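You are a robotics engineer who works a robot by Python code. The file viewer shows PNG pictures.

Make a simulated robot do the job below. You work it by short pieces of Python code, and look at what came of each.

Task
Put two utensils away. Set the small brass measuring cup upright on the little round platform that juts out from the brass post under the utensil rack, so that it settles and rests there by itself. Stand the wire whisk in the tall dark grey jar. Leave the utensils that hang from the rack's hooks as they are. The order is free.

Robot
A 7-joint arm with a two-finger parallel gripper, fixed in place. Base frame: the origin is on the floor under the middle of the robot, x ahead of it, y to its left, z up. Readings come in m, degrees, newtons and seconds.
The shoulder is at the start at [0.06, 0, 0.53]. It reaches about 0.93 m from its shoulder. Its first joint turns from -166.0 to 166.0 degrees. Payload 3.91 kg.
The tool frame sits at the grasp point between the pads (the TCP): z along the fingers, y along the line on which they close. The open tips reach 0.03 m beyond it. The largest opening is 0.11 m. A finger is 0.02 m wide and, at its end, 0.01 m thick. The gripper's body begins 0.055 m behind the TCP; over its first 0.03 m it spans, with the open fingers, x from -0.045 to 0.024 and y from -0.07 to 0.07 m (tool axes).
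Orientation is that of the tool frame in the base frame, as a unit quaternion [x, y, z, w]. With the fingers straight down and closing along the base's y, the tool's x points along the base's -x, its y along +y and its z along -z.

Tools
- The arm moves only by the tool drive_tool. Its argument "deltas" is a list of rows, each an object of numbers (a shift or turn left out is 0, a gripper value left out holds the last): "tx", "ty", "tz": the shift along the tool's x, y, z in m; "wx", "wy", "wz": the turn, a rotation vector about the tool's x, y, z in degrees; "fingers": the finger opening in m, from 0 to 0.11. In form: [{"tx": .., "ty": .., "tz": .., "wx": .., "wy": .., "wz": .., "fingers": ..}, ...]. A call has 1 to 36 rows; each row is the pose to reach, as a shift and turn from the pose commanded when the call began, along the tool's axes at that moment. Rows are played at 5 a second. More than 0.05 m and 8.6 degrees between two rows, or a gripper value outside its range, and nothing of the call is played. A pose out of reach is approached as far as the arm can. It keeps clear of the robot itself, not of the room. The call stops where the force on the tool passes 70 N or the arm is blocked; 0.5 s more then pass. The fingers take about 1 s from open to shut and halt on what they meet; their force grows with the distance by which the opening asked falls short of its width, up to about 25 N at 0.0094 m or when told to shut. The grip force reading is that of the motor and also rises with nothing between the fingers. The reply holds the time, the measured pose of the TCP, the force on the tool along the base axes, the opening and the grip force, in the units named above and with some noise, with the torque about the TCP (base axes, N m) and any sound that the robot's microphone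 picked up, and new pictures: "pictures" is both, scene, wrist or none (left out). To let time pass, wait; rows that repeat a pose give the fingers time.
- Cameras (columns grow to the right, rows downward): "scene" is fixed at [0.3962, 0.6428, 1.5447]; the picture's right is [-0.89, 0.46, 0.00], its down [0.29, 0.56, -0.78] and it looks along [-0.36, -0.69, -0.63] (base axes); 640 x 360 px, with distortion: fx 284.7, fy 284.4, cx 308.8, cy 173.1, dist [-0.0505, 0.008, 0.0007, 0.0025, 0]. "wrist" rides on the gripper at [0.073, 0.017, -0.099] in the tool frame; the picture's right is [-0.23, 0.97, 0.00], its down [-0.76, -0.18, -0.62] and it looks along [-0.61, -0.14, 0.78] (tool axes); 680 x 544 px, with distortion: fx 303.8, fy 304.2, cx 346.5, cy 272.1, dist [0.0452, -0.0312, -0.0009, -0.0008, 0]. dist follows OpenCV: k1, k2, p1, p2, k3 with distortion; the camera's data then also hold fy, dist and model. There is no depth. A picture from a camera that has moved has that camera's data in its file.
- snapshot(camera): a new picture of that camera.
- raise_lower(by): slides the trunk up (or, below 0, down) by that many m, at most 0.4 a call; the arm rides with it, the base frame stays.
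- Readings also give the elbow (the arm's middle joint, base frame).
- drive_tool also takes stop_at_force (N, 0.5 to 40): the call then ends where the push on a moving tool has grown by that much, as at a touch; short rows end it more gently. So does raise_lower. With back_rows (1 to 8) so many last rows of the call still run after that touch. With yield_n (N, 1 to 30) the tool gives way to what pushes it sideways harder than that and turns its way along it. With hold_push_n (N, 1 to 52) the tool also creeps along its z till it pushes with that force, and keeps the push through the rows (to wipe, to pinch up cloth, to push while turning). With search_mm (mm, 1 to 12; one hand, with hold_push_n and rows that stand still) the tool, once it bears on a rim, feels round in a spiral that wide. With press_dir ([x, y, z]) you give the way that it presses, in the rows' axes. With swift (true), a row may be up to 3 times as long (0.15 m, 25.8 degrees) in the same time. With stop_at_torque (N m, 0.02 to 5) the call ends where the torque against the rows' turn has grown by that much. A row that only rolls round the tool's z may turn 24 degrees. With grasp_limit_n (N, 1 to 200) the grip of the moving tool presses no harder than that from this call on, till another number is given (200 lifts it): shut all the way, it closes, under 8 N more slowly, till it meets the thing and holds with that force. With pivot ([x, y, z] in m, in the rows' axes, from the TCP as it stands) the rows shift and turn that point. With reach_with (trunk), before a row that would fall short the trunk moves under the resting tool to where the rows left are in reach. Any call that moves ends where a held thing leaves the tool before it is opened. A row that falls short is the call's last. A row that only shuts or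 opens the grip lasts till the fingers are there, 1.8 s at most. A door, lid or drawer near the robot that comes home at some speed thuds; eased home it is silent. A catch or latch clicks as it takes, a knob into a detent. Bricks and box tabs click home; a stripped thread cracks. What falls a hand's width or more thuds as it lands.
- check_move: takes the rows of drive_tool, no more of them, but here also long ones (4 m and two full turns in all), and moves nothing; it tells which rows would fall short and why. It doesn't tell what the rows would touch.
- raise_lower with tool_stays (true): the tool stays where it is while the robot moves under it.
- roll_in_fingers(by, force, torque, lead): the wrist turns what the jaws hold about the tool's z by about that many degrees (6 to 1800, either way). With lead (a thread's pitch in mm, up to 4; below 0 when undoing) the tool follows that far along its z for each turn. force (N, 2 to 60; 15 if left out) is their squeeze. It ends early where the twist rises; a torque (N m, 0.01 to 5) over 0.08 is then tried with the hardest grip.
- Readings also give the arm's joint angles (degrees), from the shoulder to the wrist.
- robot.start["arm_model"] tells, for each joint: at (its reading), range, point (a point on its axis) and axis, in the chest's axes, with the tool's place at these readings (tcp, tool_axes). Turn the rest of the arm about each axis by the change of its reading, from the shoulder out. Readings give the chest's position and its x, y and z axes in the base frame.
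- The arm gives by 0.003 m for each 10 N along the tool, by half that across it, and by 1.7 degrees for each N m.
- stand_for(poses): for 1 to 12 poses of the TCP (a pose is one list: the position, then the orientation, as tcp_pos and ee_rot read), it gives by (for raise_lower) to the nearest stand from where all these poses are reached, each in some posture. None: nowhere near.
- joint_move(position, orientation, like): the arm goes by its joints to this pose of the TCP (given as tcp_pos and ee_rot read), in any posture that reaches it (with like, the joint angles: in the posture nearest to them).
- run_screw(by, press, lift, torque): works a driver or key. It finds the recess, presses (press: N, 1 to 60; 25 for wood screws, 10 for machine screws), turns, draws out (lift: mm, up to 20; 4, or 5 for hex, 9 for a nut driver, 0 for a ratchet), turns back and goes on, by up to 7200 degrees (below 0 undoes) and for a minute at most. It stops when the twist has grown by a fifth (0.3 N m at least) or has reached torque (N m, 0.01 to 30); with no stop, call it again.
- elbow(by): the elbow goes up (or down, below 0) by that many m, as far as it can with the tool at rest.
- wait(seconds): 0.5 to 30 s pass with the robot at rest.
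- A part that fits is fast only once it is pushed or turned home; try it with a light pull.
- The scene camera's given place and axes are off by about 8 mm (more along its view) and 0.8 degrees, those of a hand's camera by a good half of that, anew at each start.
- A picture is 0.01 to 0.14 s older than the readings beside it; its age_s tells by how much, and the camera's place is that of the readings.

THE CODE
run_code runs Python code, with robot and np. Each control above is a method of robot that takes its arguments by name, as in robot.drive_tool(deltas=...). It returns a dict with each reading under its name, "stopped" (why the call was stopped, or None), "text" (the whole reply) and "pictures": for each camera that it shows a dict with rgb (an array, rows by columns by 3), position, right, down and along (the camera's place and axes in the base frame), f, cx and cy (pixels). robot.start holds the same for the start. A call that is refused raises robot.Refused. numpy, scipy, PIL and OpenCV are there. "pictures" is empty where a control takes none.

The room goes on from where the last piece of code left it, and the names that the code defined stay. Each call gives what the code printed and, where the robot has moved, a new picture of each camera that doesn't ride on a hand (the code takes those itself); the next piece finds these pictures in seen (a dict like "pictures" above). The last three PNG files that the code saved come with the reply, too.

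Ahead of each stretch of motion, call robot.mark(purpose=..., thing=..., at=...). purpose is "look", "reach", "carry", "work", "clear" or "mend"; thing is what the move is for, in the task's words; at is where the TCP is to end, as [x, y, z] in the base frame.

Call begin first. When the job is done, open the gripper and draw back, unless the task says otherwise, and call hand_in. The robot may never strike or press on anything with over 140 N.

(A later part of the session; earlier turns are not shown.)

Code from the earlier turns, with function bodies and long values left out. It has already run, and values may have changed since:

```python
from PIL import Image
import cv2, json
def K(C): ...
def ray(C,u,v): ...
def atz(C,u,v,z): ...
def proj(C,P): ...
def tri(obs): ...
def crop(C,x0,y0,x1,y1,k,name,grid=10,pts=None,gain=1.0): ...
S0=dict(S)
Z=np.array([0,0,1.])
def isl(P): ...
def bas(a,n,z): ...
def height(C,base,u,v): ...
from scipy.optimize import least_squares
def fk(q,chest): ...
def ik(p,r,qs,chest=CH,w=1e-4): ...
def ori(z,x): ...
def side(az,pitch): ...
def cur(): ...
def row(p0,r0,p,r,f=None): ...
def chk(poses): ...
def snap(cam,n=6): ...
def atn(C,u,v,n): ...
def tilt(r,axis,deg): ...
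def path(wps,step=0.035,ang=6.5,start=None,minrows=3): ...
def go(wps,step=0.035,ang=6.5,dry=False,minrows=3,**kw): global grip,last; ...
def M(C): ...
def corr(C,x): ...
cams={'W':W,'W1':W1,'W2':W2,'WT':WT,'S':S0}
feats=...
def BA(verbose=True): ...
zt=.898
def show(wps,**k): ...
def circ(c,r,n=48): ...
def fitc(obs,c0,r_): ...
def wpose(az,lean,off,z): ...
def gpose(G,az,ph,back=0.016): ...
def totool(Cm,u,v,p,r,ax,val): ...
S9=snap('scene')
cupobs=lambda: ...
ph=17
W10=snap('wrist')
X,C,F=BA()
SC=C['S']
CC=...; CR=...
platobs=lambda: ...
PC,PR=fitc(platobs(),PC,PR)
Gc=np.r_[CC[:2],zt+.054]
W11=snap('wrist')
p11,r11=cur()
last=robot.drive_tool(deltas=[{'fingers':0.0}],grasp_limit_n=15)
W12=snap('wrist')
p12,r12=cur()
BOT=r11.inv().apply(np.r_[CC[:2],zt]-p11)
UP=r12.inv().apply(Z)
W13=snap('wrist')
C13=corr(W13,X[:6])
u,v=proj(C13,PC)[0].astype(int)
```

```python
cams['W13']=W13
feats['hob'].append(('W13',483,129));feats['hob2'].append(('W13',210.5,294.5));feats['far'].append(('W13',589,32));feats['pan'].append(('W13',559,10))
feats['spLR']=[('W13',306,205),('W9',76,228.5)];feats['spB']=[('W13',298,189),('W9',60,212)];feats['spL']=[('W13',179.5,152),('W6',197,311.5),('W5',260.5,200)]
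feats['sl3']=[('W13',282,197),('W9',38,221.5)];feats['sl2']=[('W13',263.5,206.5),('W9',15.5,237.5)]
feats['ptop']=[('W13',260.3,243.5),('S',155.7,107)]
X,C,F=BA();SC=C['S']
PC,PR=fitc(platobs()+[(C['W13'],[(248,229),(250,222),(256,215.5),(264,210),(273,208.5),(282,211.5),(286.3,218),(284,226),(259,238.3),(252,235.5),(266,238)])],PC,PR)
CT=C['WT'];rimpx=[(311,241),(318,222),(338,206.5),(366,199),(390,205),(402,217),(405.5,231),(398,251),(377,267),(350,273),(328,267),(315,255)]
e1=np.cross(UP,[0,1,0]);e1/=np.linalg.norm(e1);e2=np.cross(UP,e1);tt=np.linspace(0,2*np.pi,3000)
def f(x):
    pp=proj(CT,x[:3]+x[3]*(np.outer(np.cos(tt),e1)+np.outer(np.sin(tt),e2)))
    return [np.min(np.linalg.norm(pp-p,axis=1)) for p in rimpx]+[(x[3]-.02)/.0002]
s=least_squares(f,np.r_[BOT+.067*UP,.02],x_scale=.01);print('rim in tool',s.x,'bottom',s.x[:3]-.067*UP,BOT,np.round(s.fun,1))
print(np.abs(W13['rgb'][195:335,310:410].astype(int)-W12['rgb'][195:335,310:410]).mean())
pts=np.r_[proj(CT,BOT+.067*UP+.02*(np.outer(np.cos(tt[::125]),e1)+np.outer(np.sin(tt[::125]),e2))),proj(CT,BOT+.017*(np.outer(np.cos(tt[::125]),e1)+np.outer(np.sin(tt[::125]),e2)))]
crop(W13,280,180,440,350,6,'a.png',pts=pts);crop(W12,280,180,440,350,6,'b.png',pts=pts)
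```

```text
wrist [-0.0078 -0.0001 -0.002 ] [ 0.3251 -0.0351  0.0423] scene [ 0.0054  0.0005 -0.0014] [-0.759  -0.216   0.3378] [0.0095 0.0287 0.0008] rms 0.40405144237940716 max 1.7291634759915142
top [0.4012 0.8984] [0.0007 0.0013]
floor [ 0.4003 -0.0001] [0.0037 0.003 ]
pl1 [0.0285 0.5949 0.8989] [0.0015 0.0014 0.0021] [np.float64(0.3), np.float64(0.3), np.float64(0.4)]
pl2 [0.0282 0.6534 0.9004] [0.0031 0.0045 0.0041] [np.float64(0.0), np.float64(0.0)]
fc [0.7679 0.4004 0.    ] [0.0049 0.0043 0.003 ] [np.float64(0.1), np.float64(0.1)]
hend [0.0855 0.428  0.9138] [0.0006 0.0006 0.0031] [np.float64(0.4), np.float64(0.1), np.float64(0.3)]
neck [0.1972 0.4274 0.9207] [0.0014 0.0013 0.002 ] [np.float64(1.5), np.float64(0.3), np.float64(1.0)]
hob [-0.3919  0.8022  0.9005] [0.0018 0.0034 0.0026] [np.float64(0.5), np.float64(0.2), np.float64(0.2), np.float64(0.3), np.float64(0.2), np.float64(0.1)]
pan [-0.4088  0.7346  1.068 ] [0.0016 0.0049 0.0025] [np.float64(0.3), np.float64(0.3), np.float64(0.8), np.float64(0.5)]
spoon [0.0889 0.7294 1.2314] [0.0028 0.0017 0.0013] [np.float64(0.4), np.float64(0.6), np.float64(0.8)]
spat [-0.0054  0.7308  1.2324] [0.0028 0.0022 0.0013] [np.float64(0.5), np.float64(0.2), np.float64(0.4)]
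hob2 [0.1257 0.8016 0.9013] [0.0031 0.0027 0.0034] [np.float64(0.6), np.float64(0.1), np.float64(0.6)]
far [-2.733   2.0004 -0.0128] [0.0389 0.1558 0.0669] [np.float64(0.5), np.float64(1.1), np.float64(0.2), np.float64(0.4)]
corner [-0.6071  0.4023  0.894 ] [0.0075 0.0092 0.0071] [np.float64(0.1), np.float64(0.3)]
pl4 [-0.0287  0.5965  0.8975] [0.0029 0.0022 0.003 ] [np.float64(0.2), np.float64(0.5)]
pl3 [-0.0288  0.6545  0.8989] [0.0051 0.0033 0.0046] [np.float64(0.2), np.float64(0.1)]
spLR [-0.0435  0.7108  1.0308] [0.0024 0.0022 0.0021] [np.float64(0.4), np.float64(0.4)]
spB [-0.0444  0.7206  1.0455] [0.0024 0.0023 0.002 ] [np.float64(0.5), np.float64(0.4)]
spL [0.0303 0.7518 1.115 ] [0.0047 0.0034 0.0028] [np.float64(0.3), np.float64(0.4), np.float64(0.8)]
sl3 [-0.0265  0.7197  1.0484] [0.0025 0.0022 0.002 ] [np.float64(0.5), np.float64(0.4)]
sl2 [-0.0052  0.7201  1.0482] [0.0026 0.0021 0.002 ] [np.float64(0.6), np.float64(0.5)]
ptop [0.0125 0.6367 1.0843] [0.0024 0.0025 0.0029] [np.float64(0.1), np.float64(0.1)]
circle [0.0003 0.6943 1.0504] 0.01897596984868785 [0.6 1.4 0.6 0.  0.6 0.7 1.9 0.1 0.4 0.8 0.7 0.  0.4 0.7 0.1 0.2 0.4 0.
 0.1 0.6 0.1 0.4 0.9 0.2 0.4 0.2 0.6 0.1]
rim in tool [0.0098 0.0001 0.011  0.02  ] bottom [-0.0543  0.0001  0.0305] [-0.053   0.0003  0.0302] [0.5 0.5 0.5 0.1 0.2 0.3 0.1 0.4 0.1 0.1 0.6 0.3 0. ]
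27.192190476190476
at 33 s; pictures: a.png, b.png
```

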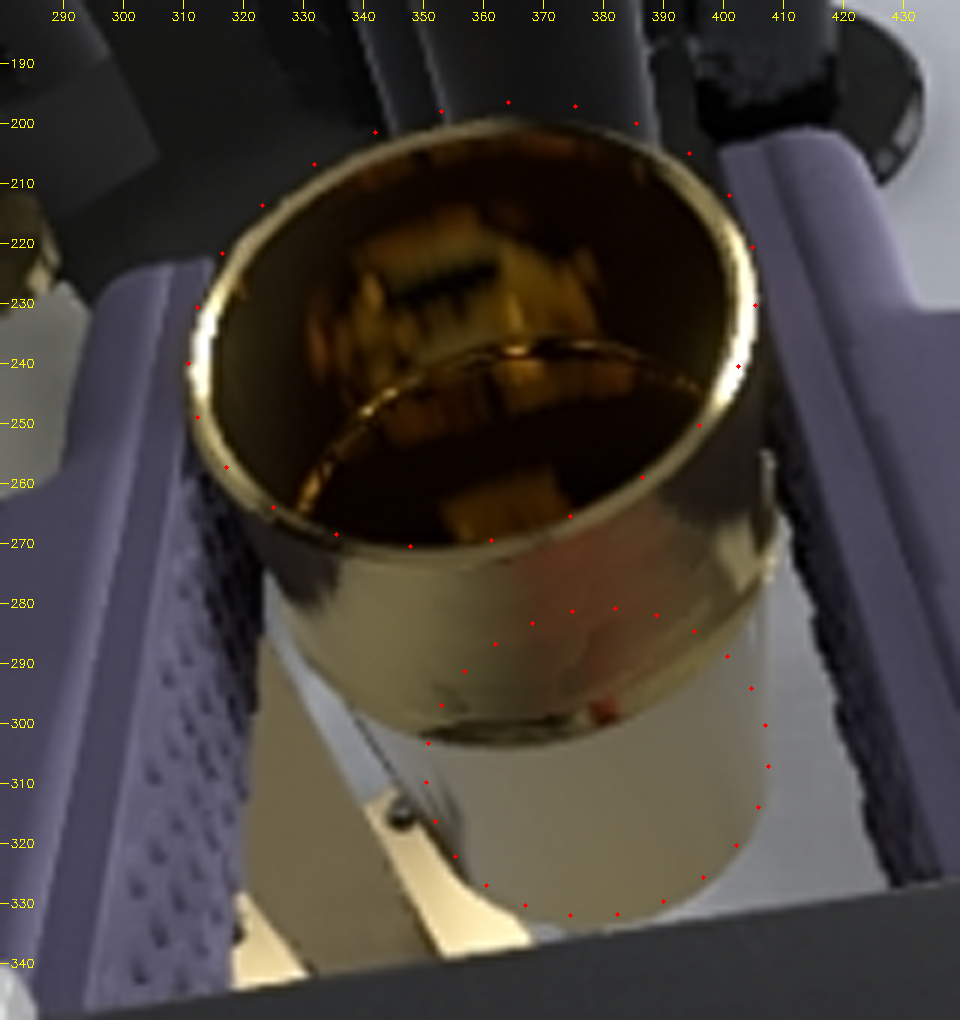

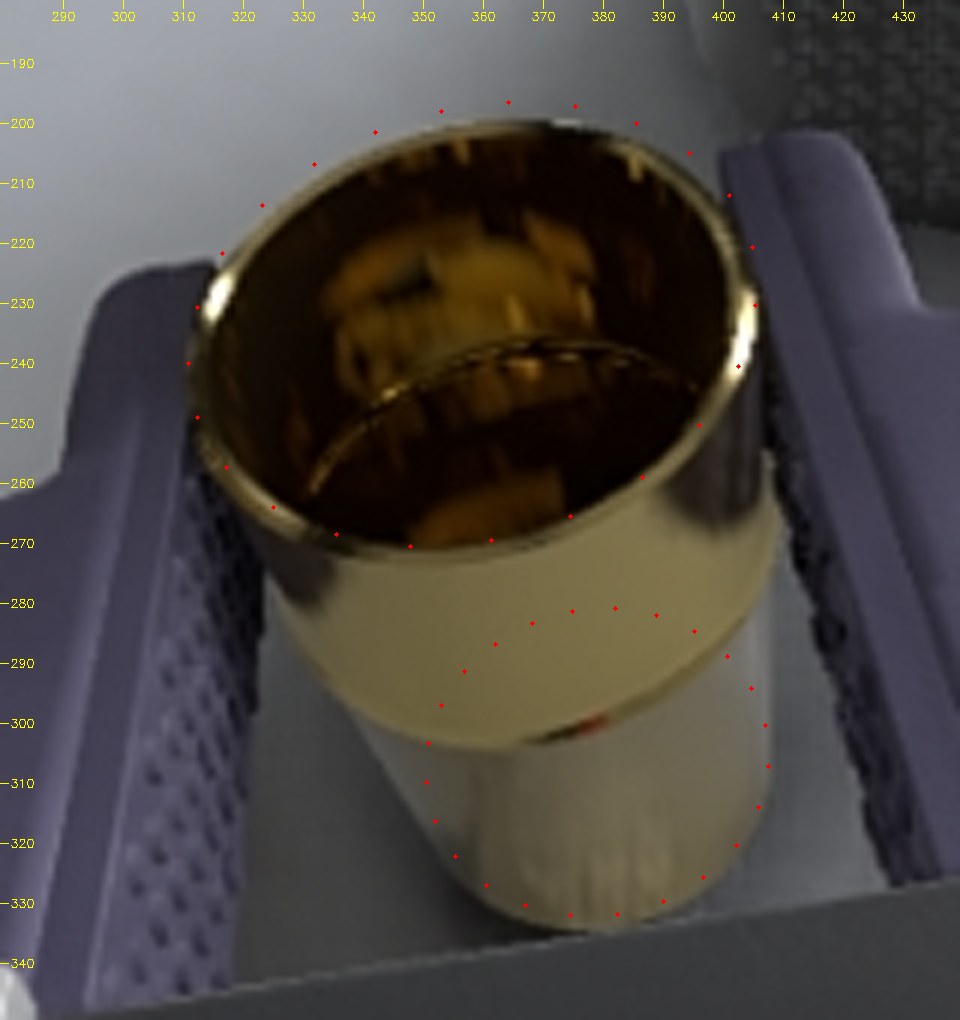

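```python
BOT=np.array([-.0535,.0001,.0298]);azp=-61
def cpose(B,az,dp=0):
    r=side(az,ph+dp);return np.array(B)-r.apply(BOT),r
print(side(azp,ph).apply(UP))
wps=[cpose(bas(-.012,.582,1.101),-66),cpose(bas(0,.652,1.102),azp),cpose(bas(0,.685,1.087),azp),cpose(PC+bas(0,-.001,.013),azp)]
for p,r,f in path(wps,step=.018):print(isl(p+r.apply(BOT)))
go(wps,step=.018)
W14=snap('wrist',10);S14=snap('scene');p14,r14=cur()
print('bottom',isl(p14+r14.apply(BOT)),'up',isl(r14.apply(UP)))
C14=corr(W14,X[:6])
crop(W14,160,100,560,400,3,'a.png',grid=20,pts=proj(C14,circ(PC,PR,24)),gain=1.4)
crop(S14,115,65,205,150,12,'b.png',gain=1.5)
```

```text
[ 0.0007 -0.0008  1.    ]
[-0.025   0.5473  1.0846]
[-0.0199  0.5587  1.0926]
[-0.0144  0.5736  1.0996]
[-0.0102  0.5893  1.1012]
[-0.0062  0.6062  1.1016]
[-0.0027  0.6236  1.1018]
[-0.0005  0.6409  1.102 ]
[0.     0.6577 1.1014]
[0.     0.6752 1.0948]
[0.     0.6867 1.0846]
[0.0002 0.6918 1.072 ]
[0.0003 0.6933 1.0634]
t: 36.7
tcp_pos: [0.4842, -0.4788, 1.1252]
ee_rot: [0.692, -0.406, 0.515, 0.302]
wrist_force: [0.1, -1.1, -1.4]
moment: [0.0, 0.01, 0.02]
finger_gap: 0.039
grasp_force: 14.0
joint angles: [63.4, 26.4, 49.7, 34.6, -57.7, 58.7, -152.0]
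elbow: [0.1722, -0.1544, 0.9582]
joints allow a turn about the tool's z of: [330.0, -20.0]
trunk travel left (down, up): [-0.189, 0.001]
chest position: [0.0005, -0.0003, 0.6329]
chest axes: [[1.0, 0.0, -0.0014], [0.0, 1.0, 0.001], [0.0014, -0.001, 1.0]]
isl tcp [0.0038 0.6809 1.1252] elbow [0.0126 0.2309 0.9582]
bottom [0.0001 0.6936 1.0654] up [ 0.0012 -0.0042  1.    ]
at 37 s; pictures: scene, a.png, b.png
```

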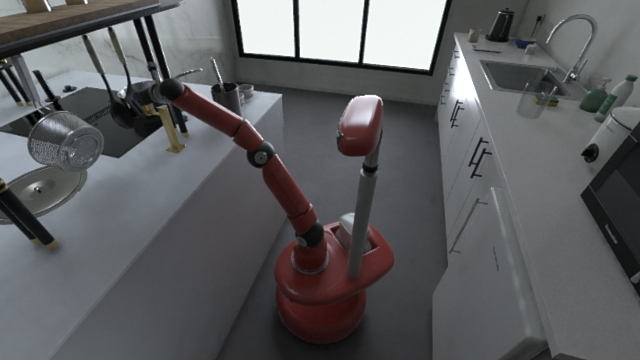

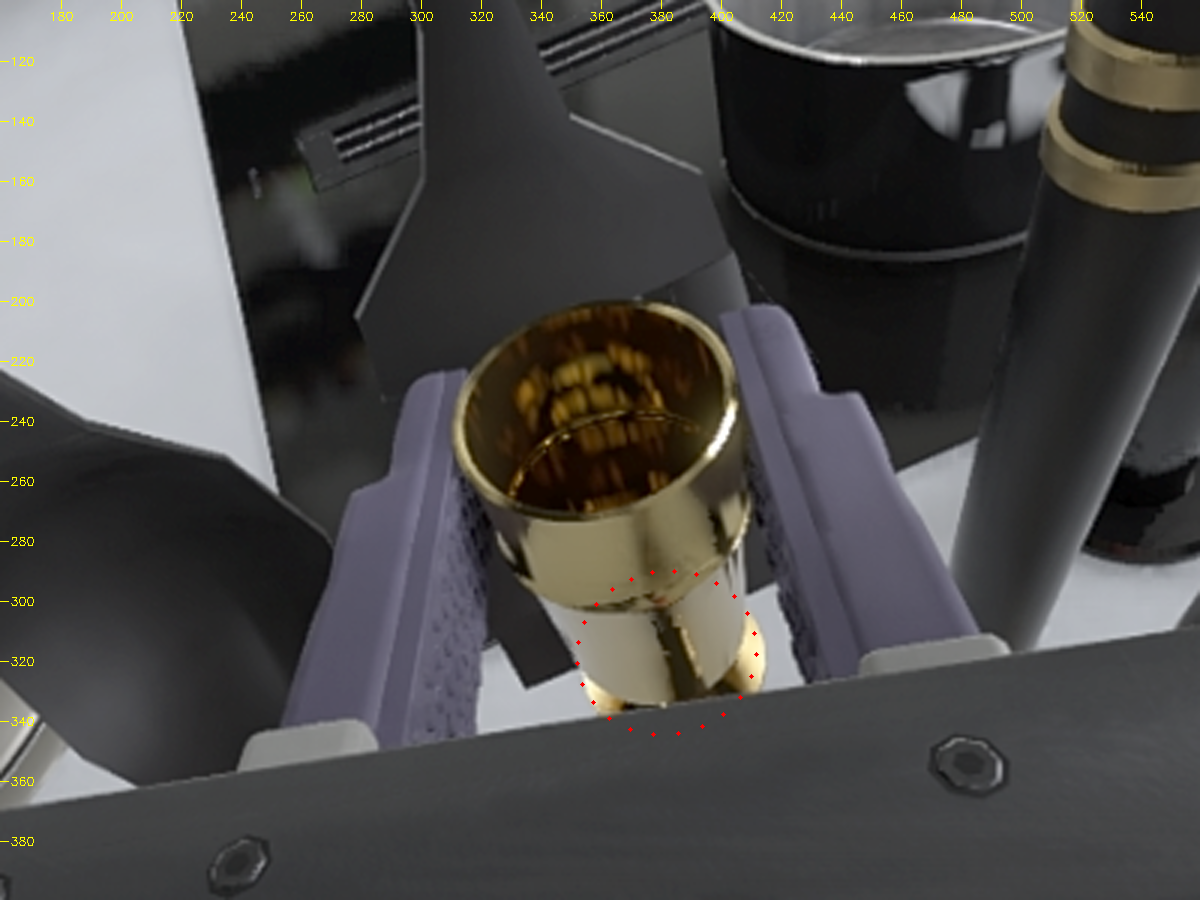

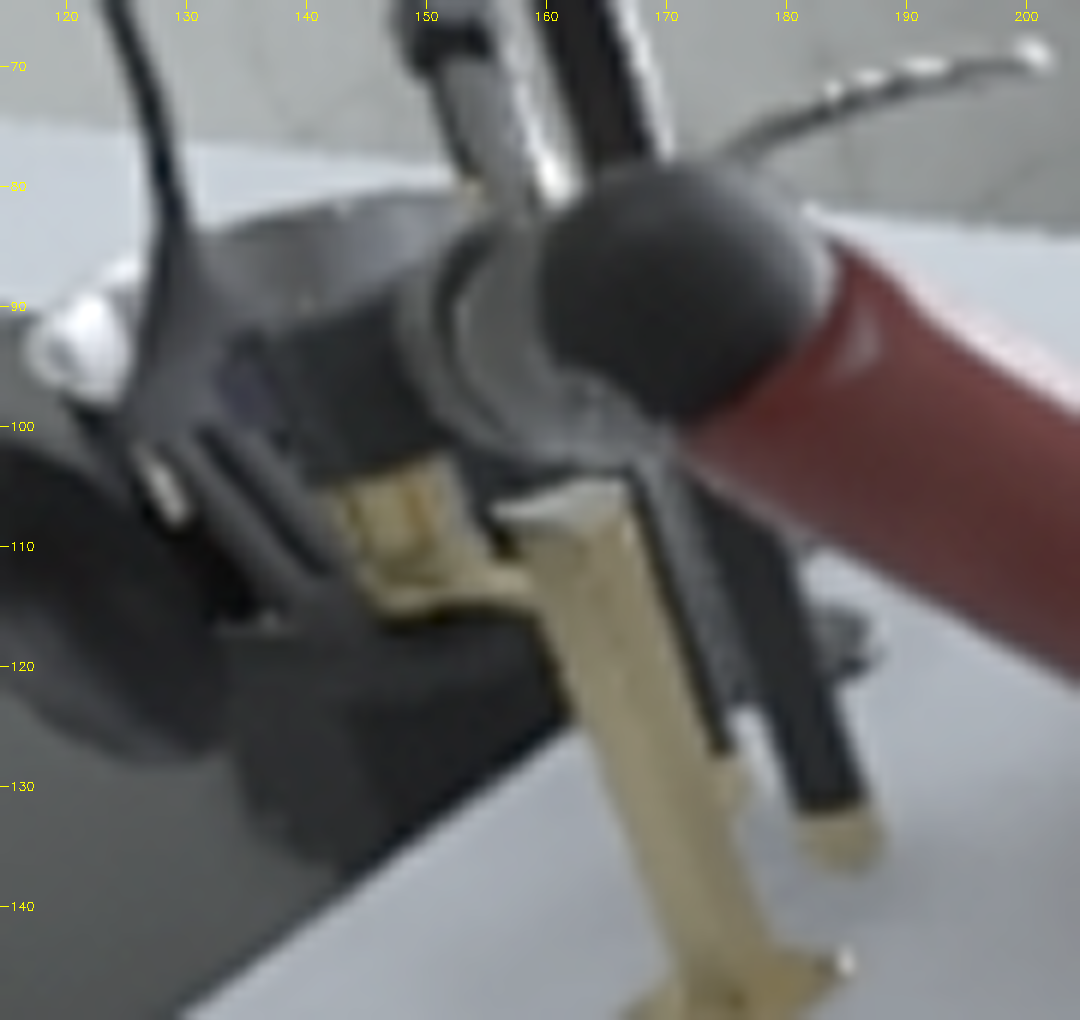

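```python
go([cpose(PC+bas(-.001,-.001,-.003),azp)],step=.002,stop_at_force=3)
print(last['stopped'])
W15=snap('wrist',10);S15=snap('scene');p15,r15=cur()
print('bottom',isl(p15+r15.apply(BOT)),'up',isl(r15.apply(UP)))
C15=corr(W15,X[:6])
crop(W15,280,180,440,350,6,'a.png',pts=proj(C15,circ(PC,PR,24)))
crop(S15,115,65,205,150,12,'b.png',gain=1.5)
```

```text
t: 39.4
tcp_pos: [0.4844, -0.4805, 1.1113]
ee_rot: [0.693, -0.408, 0.512, 0.303]
wrist_force: [-0.1, -0.6, -0.1]
moment: [0.01, -0.02, 0.0]
finger_gap: 0.039
grasp_force: 14.3
joint angles: [66.8, 24.3, 49.5, 41.0, -56.4, 55.6, -149.0]
elbow: [0.1546, -0.1503, 0.9635]
joints allow a turn about the tool's z of: [330.0, -20.0]
trunk travel left (down, up): [-0.189, 0.001]
chest position: [0.0003, -0.0003, 0.6328]
chest axes: [[1.0, 0.0, -0.0012], [0.0, 1.0, 0.0009], [0.0012, -0.0009, 1.0]]
stopped in row 11: the force on the tool changed by as much as was asked; the commanded pose now lies on the row's line, as far along as the tool got
isl tcp [0.0028 0.6823 1.1113] elbow [0.003  0.2156 0.9635]
stopped in row 11: the force on the tool changed by as much as was asked; the commanded pose now lies on the row's line, as far along as the tool got
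bottom [-0.001   0.6946  1.0514] up [0.002  0.0018 1.    ]
at 39 s; pictures: scene, a.png, b.png
```

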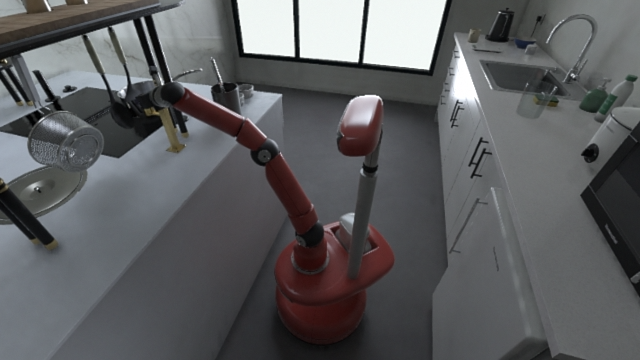

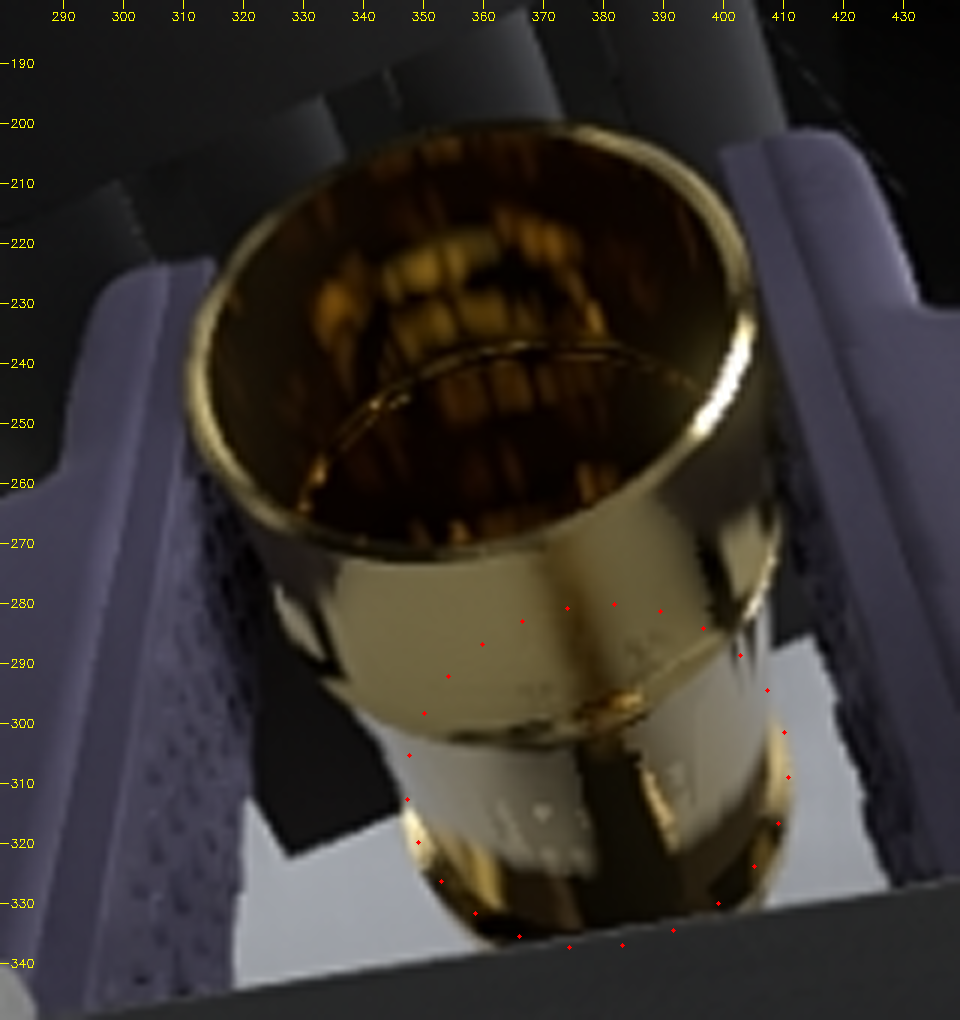

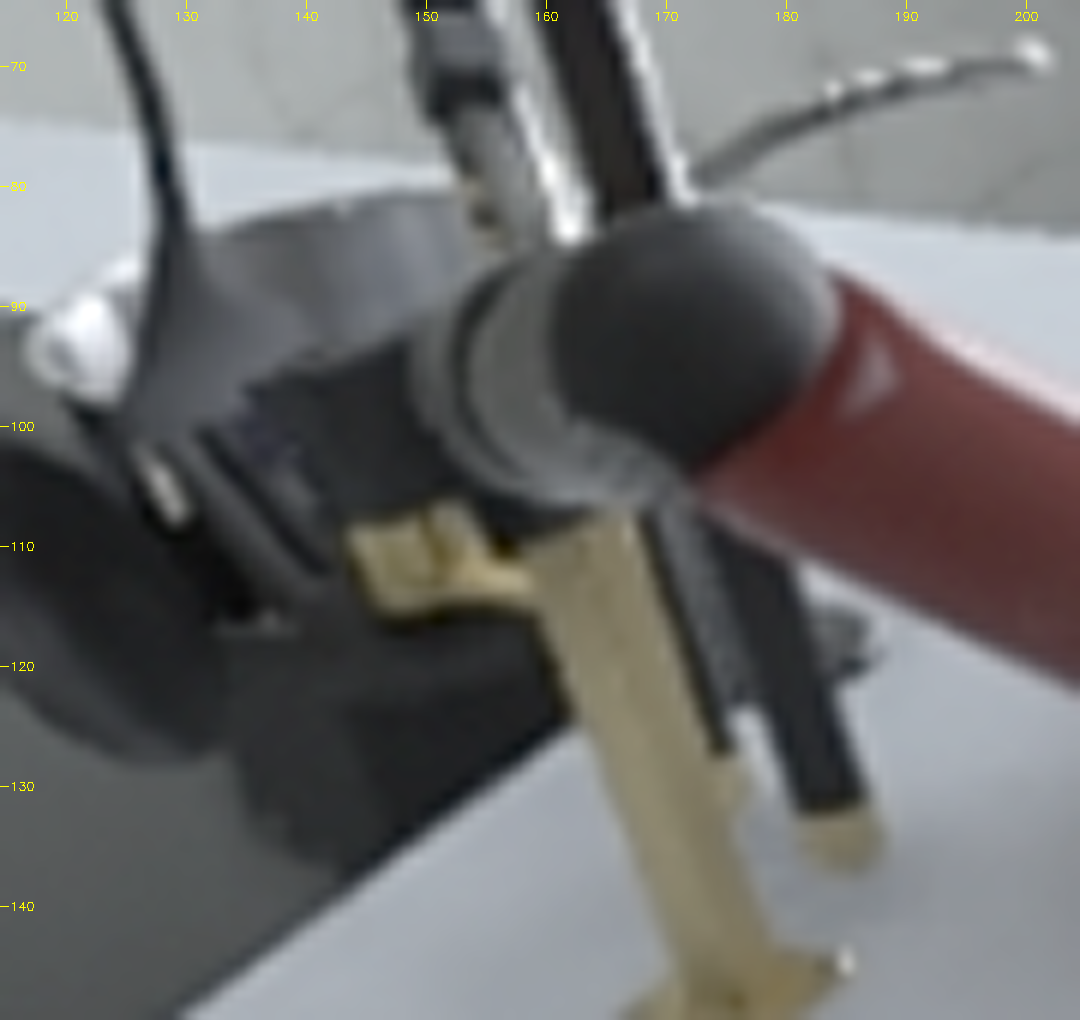

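```python
rr=side(azp,ph)
tgt=p15+rr.apply([0,0,-.15])+[0,0,.005]
robot.mark(purpose='clear',thing='small brass measuring cup',at=list(tgt))
last=robot.drive_tool(deltas=[{'fingers':0.044},{'fingers':0.062}]);grip=.062;print(last['text'])
W16=robot.snapshot(camera='wrist')['pictures']['wrist']
if last['finger_gap']>.055:
    go([(p15+rr.apply([0,0,-.045])+[0,0,.007],rr),(tgt,rr)],step=.022)
W17=snap('wrist');S17=snap('scene');C17=corr(W17,X[:6])
Image.fromarray(W17['rgb']).resize((1360,1088),Image.BICUBIC).save('a.png')
crop(S17,60,20,280,170,6,'b.png',gain=1.4)
u,v=proj(C17,PC+[0,0,.03])[0].astype(int)
crop(W17,u-60,v-70,u+60,v+70,7,'c.png',pts=np.r_[proj(C17,circ(PC,PR,24)),proj(C17,circ(PC+[0,0,.067],.02,24))],gain=1.4)
```

```text
t: 40.1
tcp_pos: [0.4845, -0.4801, 1.1114]
ee_rot: [0.694, -0.407, 0.511, 0.302]
wrist_force: [0.0, 0.1, -0.5]
mean force: [0.11, 0.28, 0.15]
moment: [-0.02, 0.02, 0.01]
finger_gap: 0.0619
grasp_force: 0.1
joint angles: [66.4, 24.5, 49.4, 40.5, -56.5, 56.0, -149.3]
elbow: [0.1577, -0.1533, 0.965]
joints allow a turn about the tool's z of: [330.0, -20.0]
trunk travel left (down, up): [-0.189, 0.001]
chest position: [0.0005, -0.0003, 0.6329]
chest axes: [[1.0, 0.0, -0.0014], [0.0, 1.0, 0.001], [0.0014, -0.001, 1.0]]
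t: 43.1
tcp_pos: [0.4152, -0.354, 1.1599]
ee_rot: [0.694, -0.407, 0.512, 0.302]
wrist_force: [0.1, 0.4, 0.3]
moment: [-0.05, -0.03, -0.01]
finger_gap: 0.0619
grasp_force: 0.1
joint angles: [84.5, 0.9, 50.3, 57.9, -32.1, 54.8, -152.5]
elbow: [0.0911, -0.0277, 1.0081]
joints allow a turn about the tool's z of: [320.0, -20.0]
trunk travel left (down, up): [-0.189, 0.001]
chest position: [0.0013, -0.0007, 0.6335]
chest axes: [[1.0, 0.0, -0.0008], [0.0, 1.0, 0.0], [0.0008, 0.0, 1.0]]
isl tcp [0.0433 0.5439 1.1599] elbow [0.0448 0.084  1.0081]
at 43 s; pictures: scene, a.png, b.png, c.png
```

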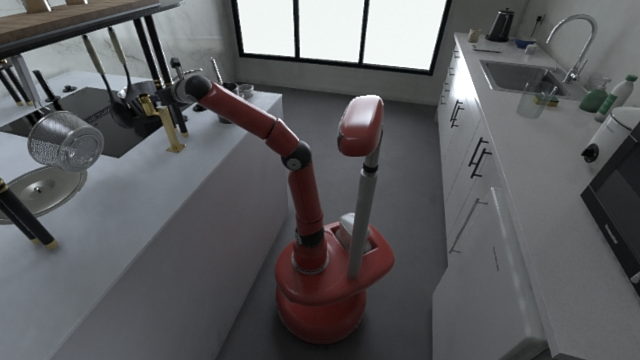

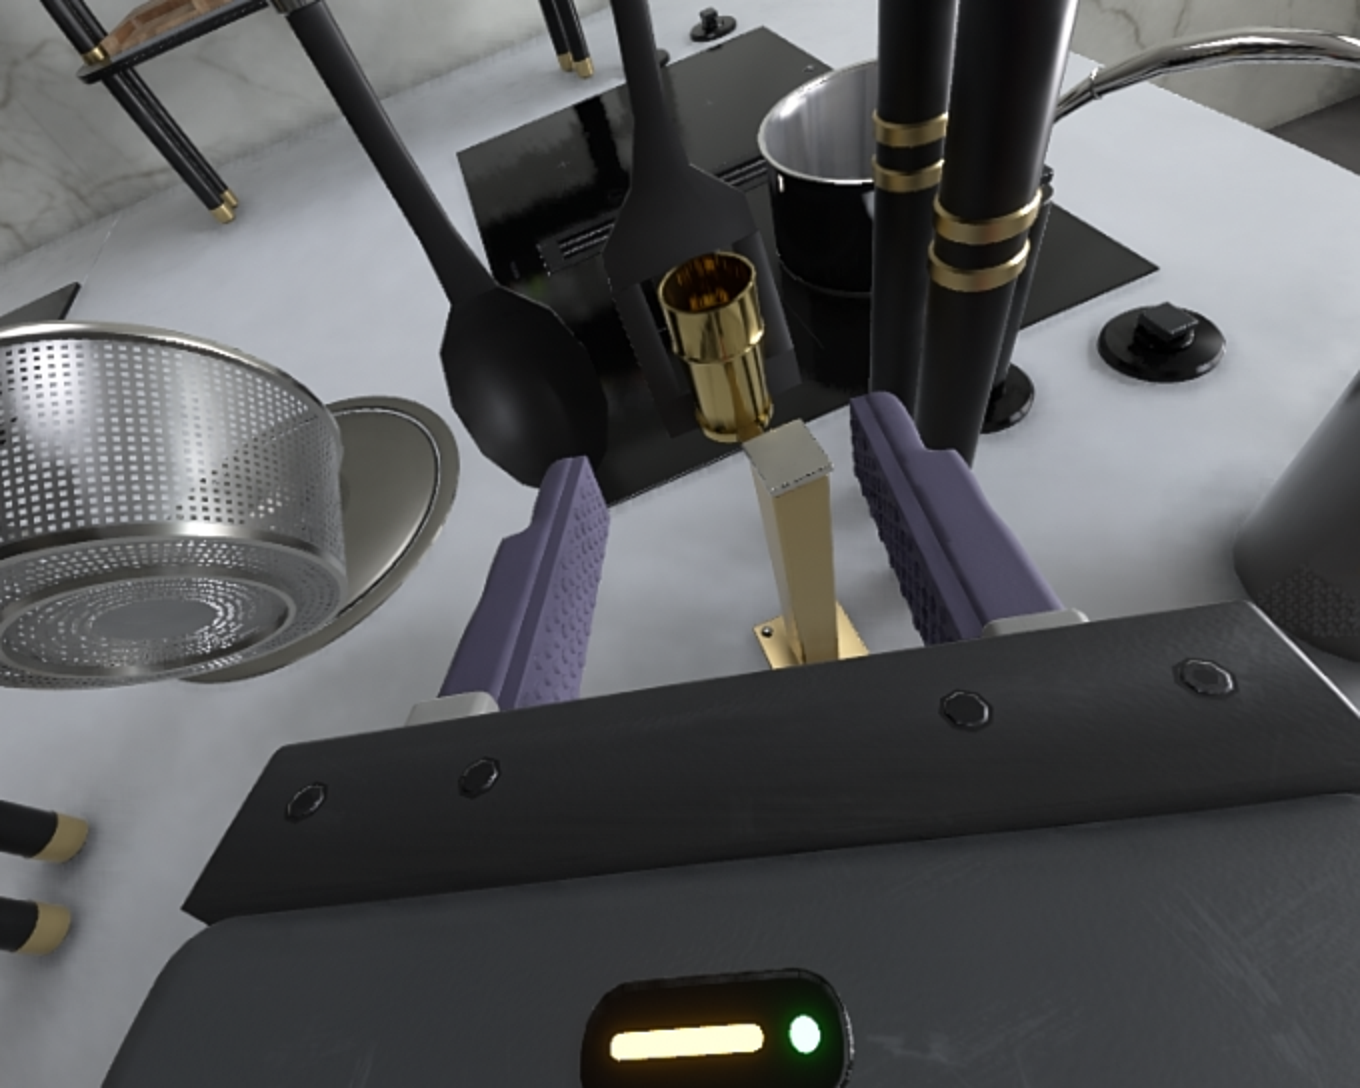

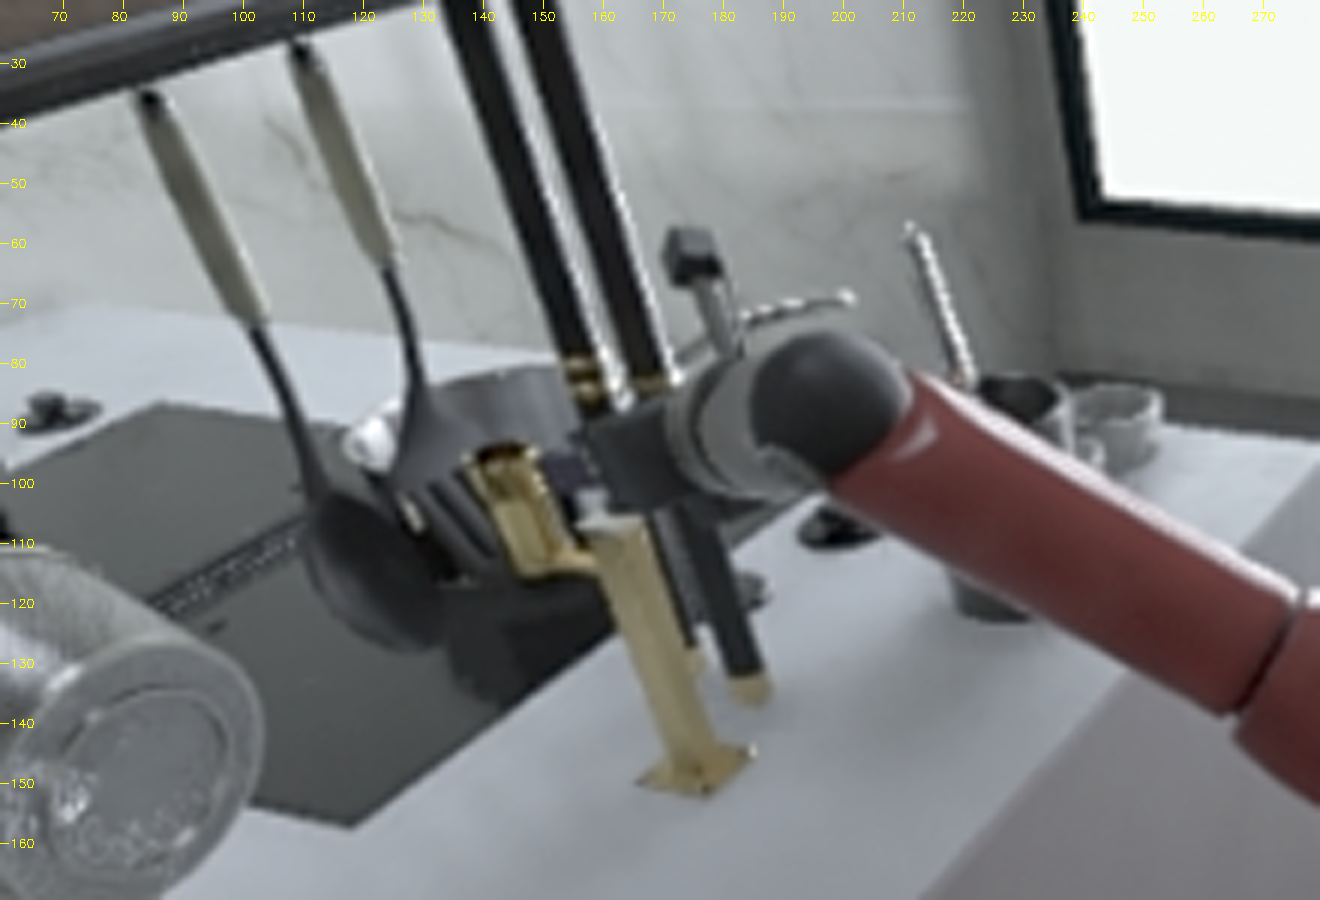

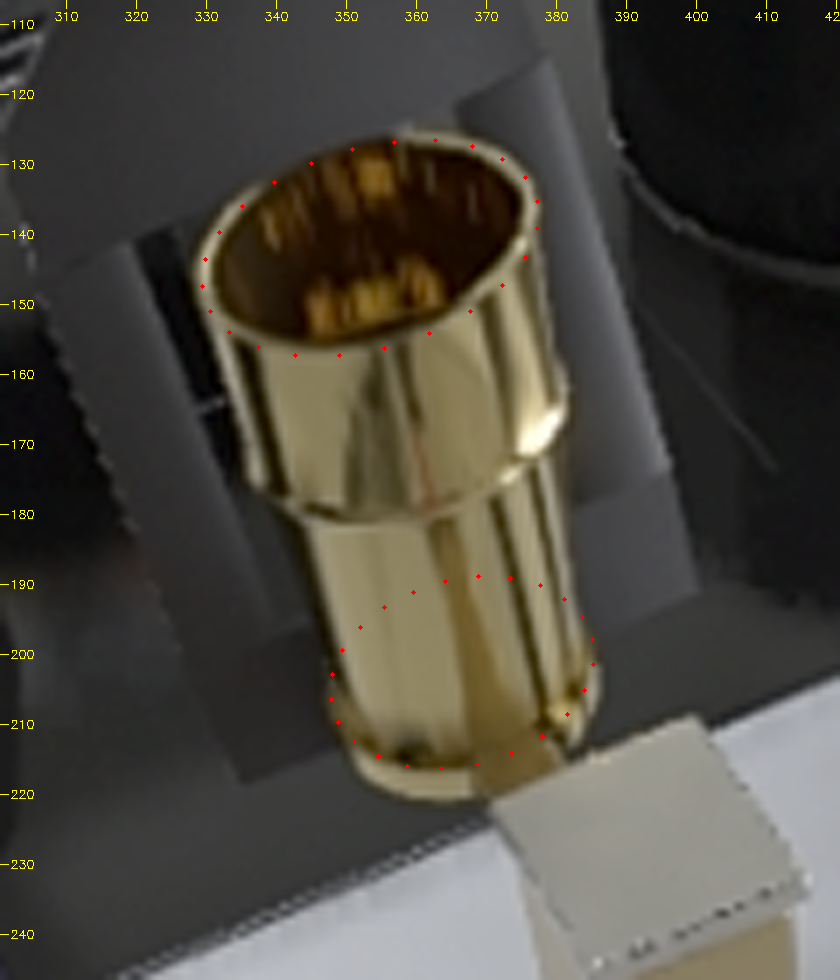

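```python
print(robot.wait(seconds=2)['text'])
W18=snap('wrist');S18=snap('scene')
d=np.abs(S18['rgb'].astype(int)-S0['rgb']).max(2)
Image.fromarray(np.vstack([S18['rgb'][:260,:320],np.repeat(np.clip(d*4,0,255).astype(np.uint8)[:260,:320,None],3,2)])).resize((800,1300),Image.BICUBIC).save('a.png')
g=lambda c,sl:cv2.cvtColor(c['rgb'],cv2.COLOR_RGB2GRAY).astype(np.float32)[sl]
print('cup shift px',cv2.phaseCorrelate(g(W17,np.s_[120:220,320:392]),g(W18,np.s_[120:220,320:392])),'whisk shift px',cv2.phaseCorrelate(g(S9,np.s_[50:80,205:229]),g(S18,np.s_[50:80,205:229])))
```

```text
t: 45.1
tcp_pos: [0.415, -0.3536, 1.1595]
ee_rot: [0.694, -0.407, 0.512, 0.302]
wrist_force: [0.9, -0.3, -0.6]
mean force: [0.01, -0.42, 0.1]
moment: [-0.01, -0.01, 0.01]
finger_gap: 0.0619
grasp_force: 0.1
joint angles: [84.6, 0.7, 50.2, 58.1, -31.9, 54.7, -152.5]
elbow: [0.0916, -0.0264, 1.007]
trunk travel left (down, up): [-0.189, 0.001]
chest position: [0.0013, -0.0006, 0.6335]
chest axes: [[1.0, 0.0, -0.0008], [0.0, 1.0, -0.0001], [0.0008, 0.0001, 1.0]]
cup shift px ((-0.10632595953308766, -0.7815390574443768), 0.9399207578765021) whisk shift px ((-0.018082240664972105, -0.16630281827385218), 0.9908172657092412)
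at 45 s; pictures: scene, a.png
```

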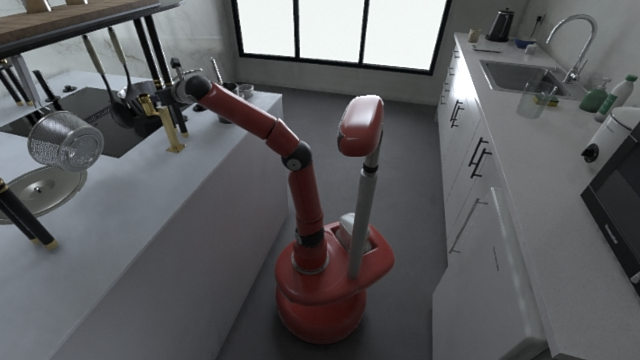

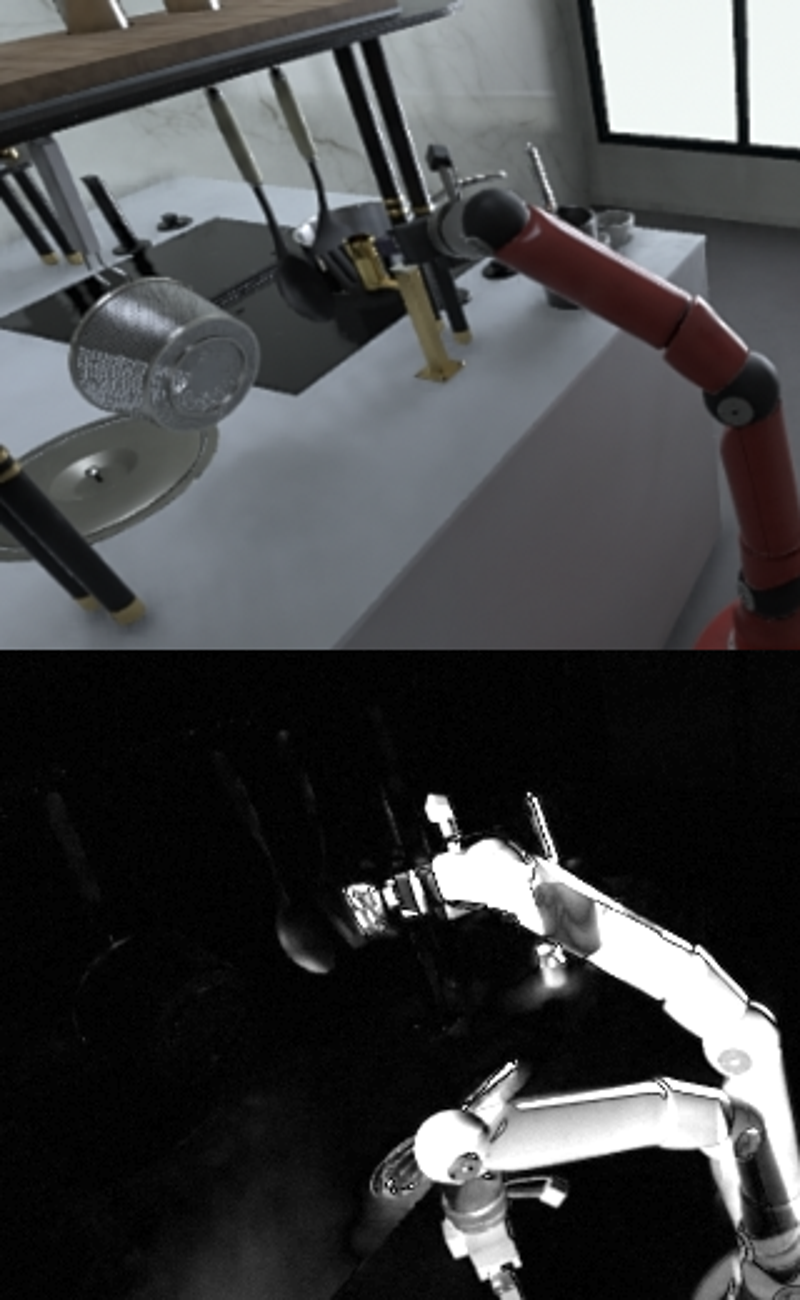

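Request:
hand_in()

```text
Handed in.
```

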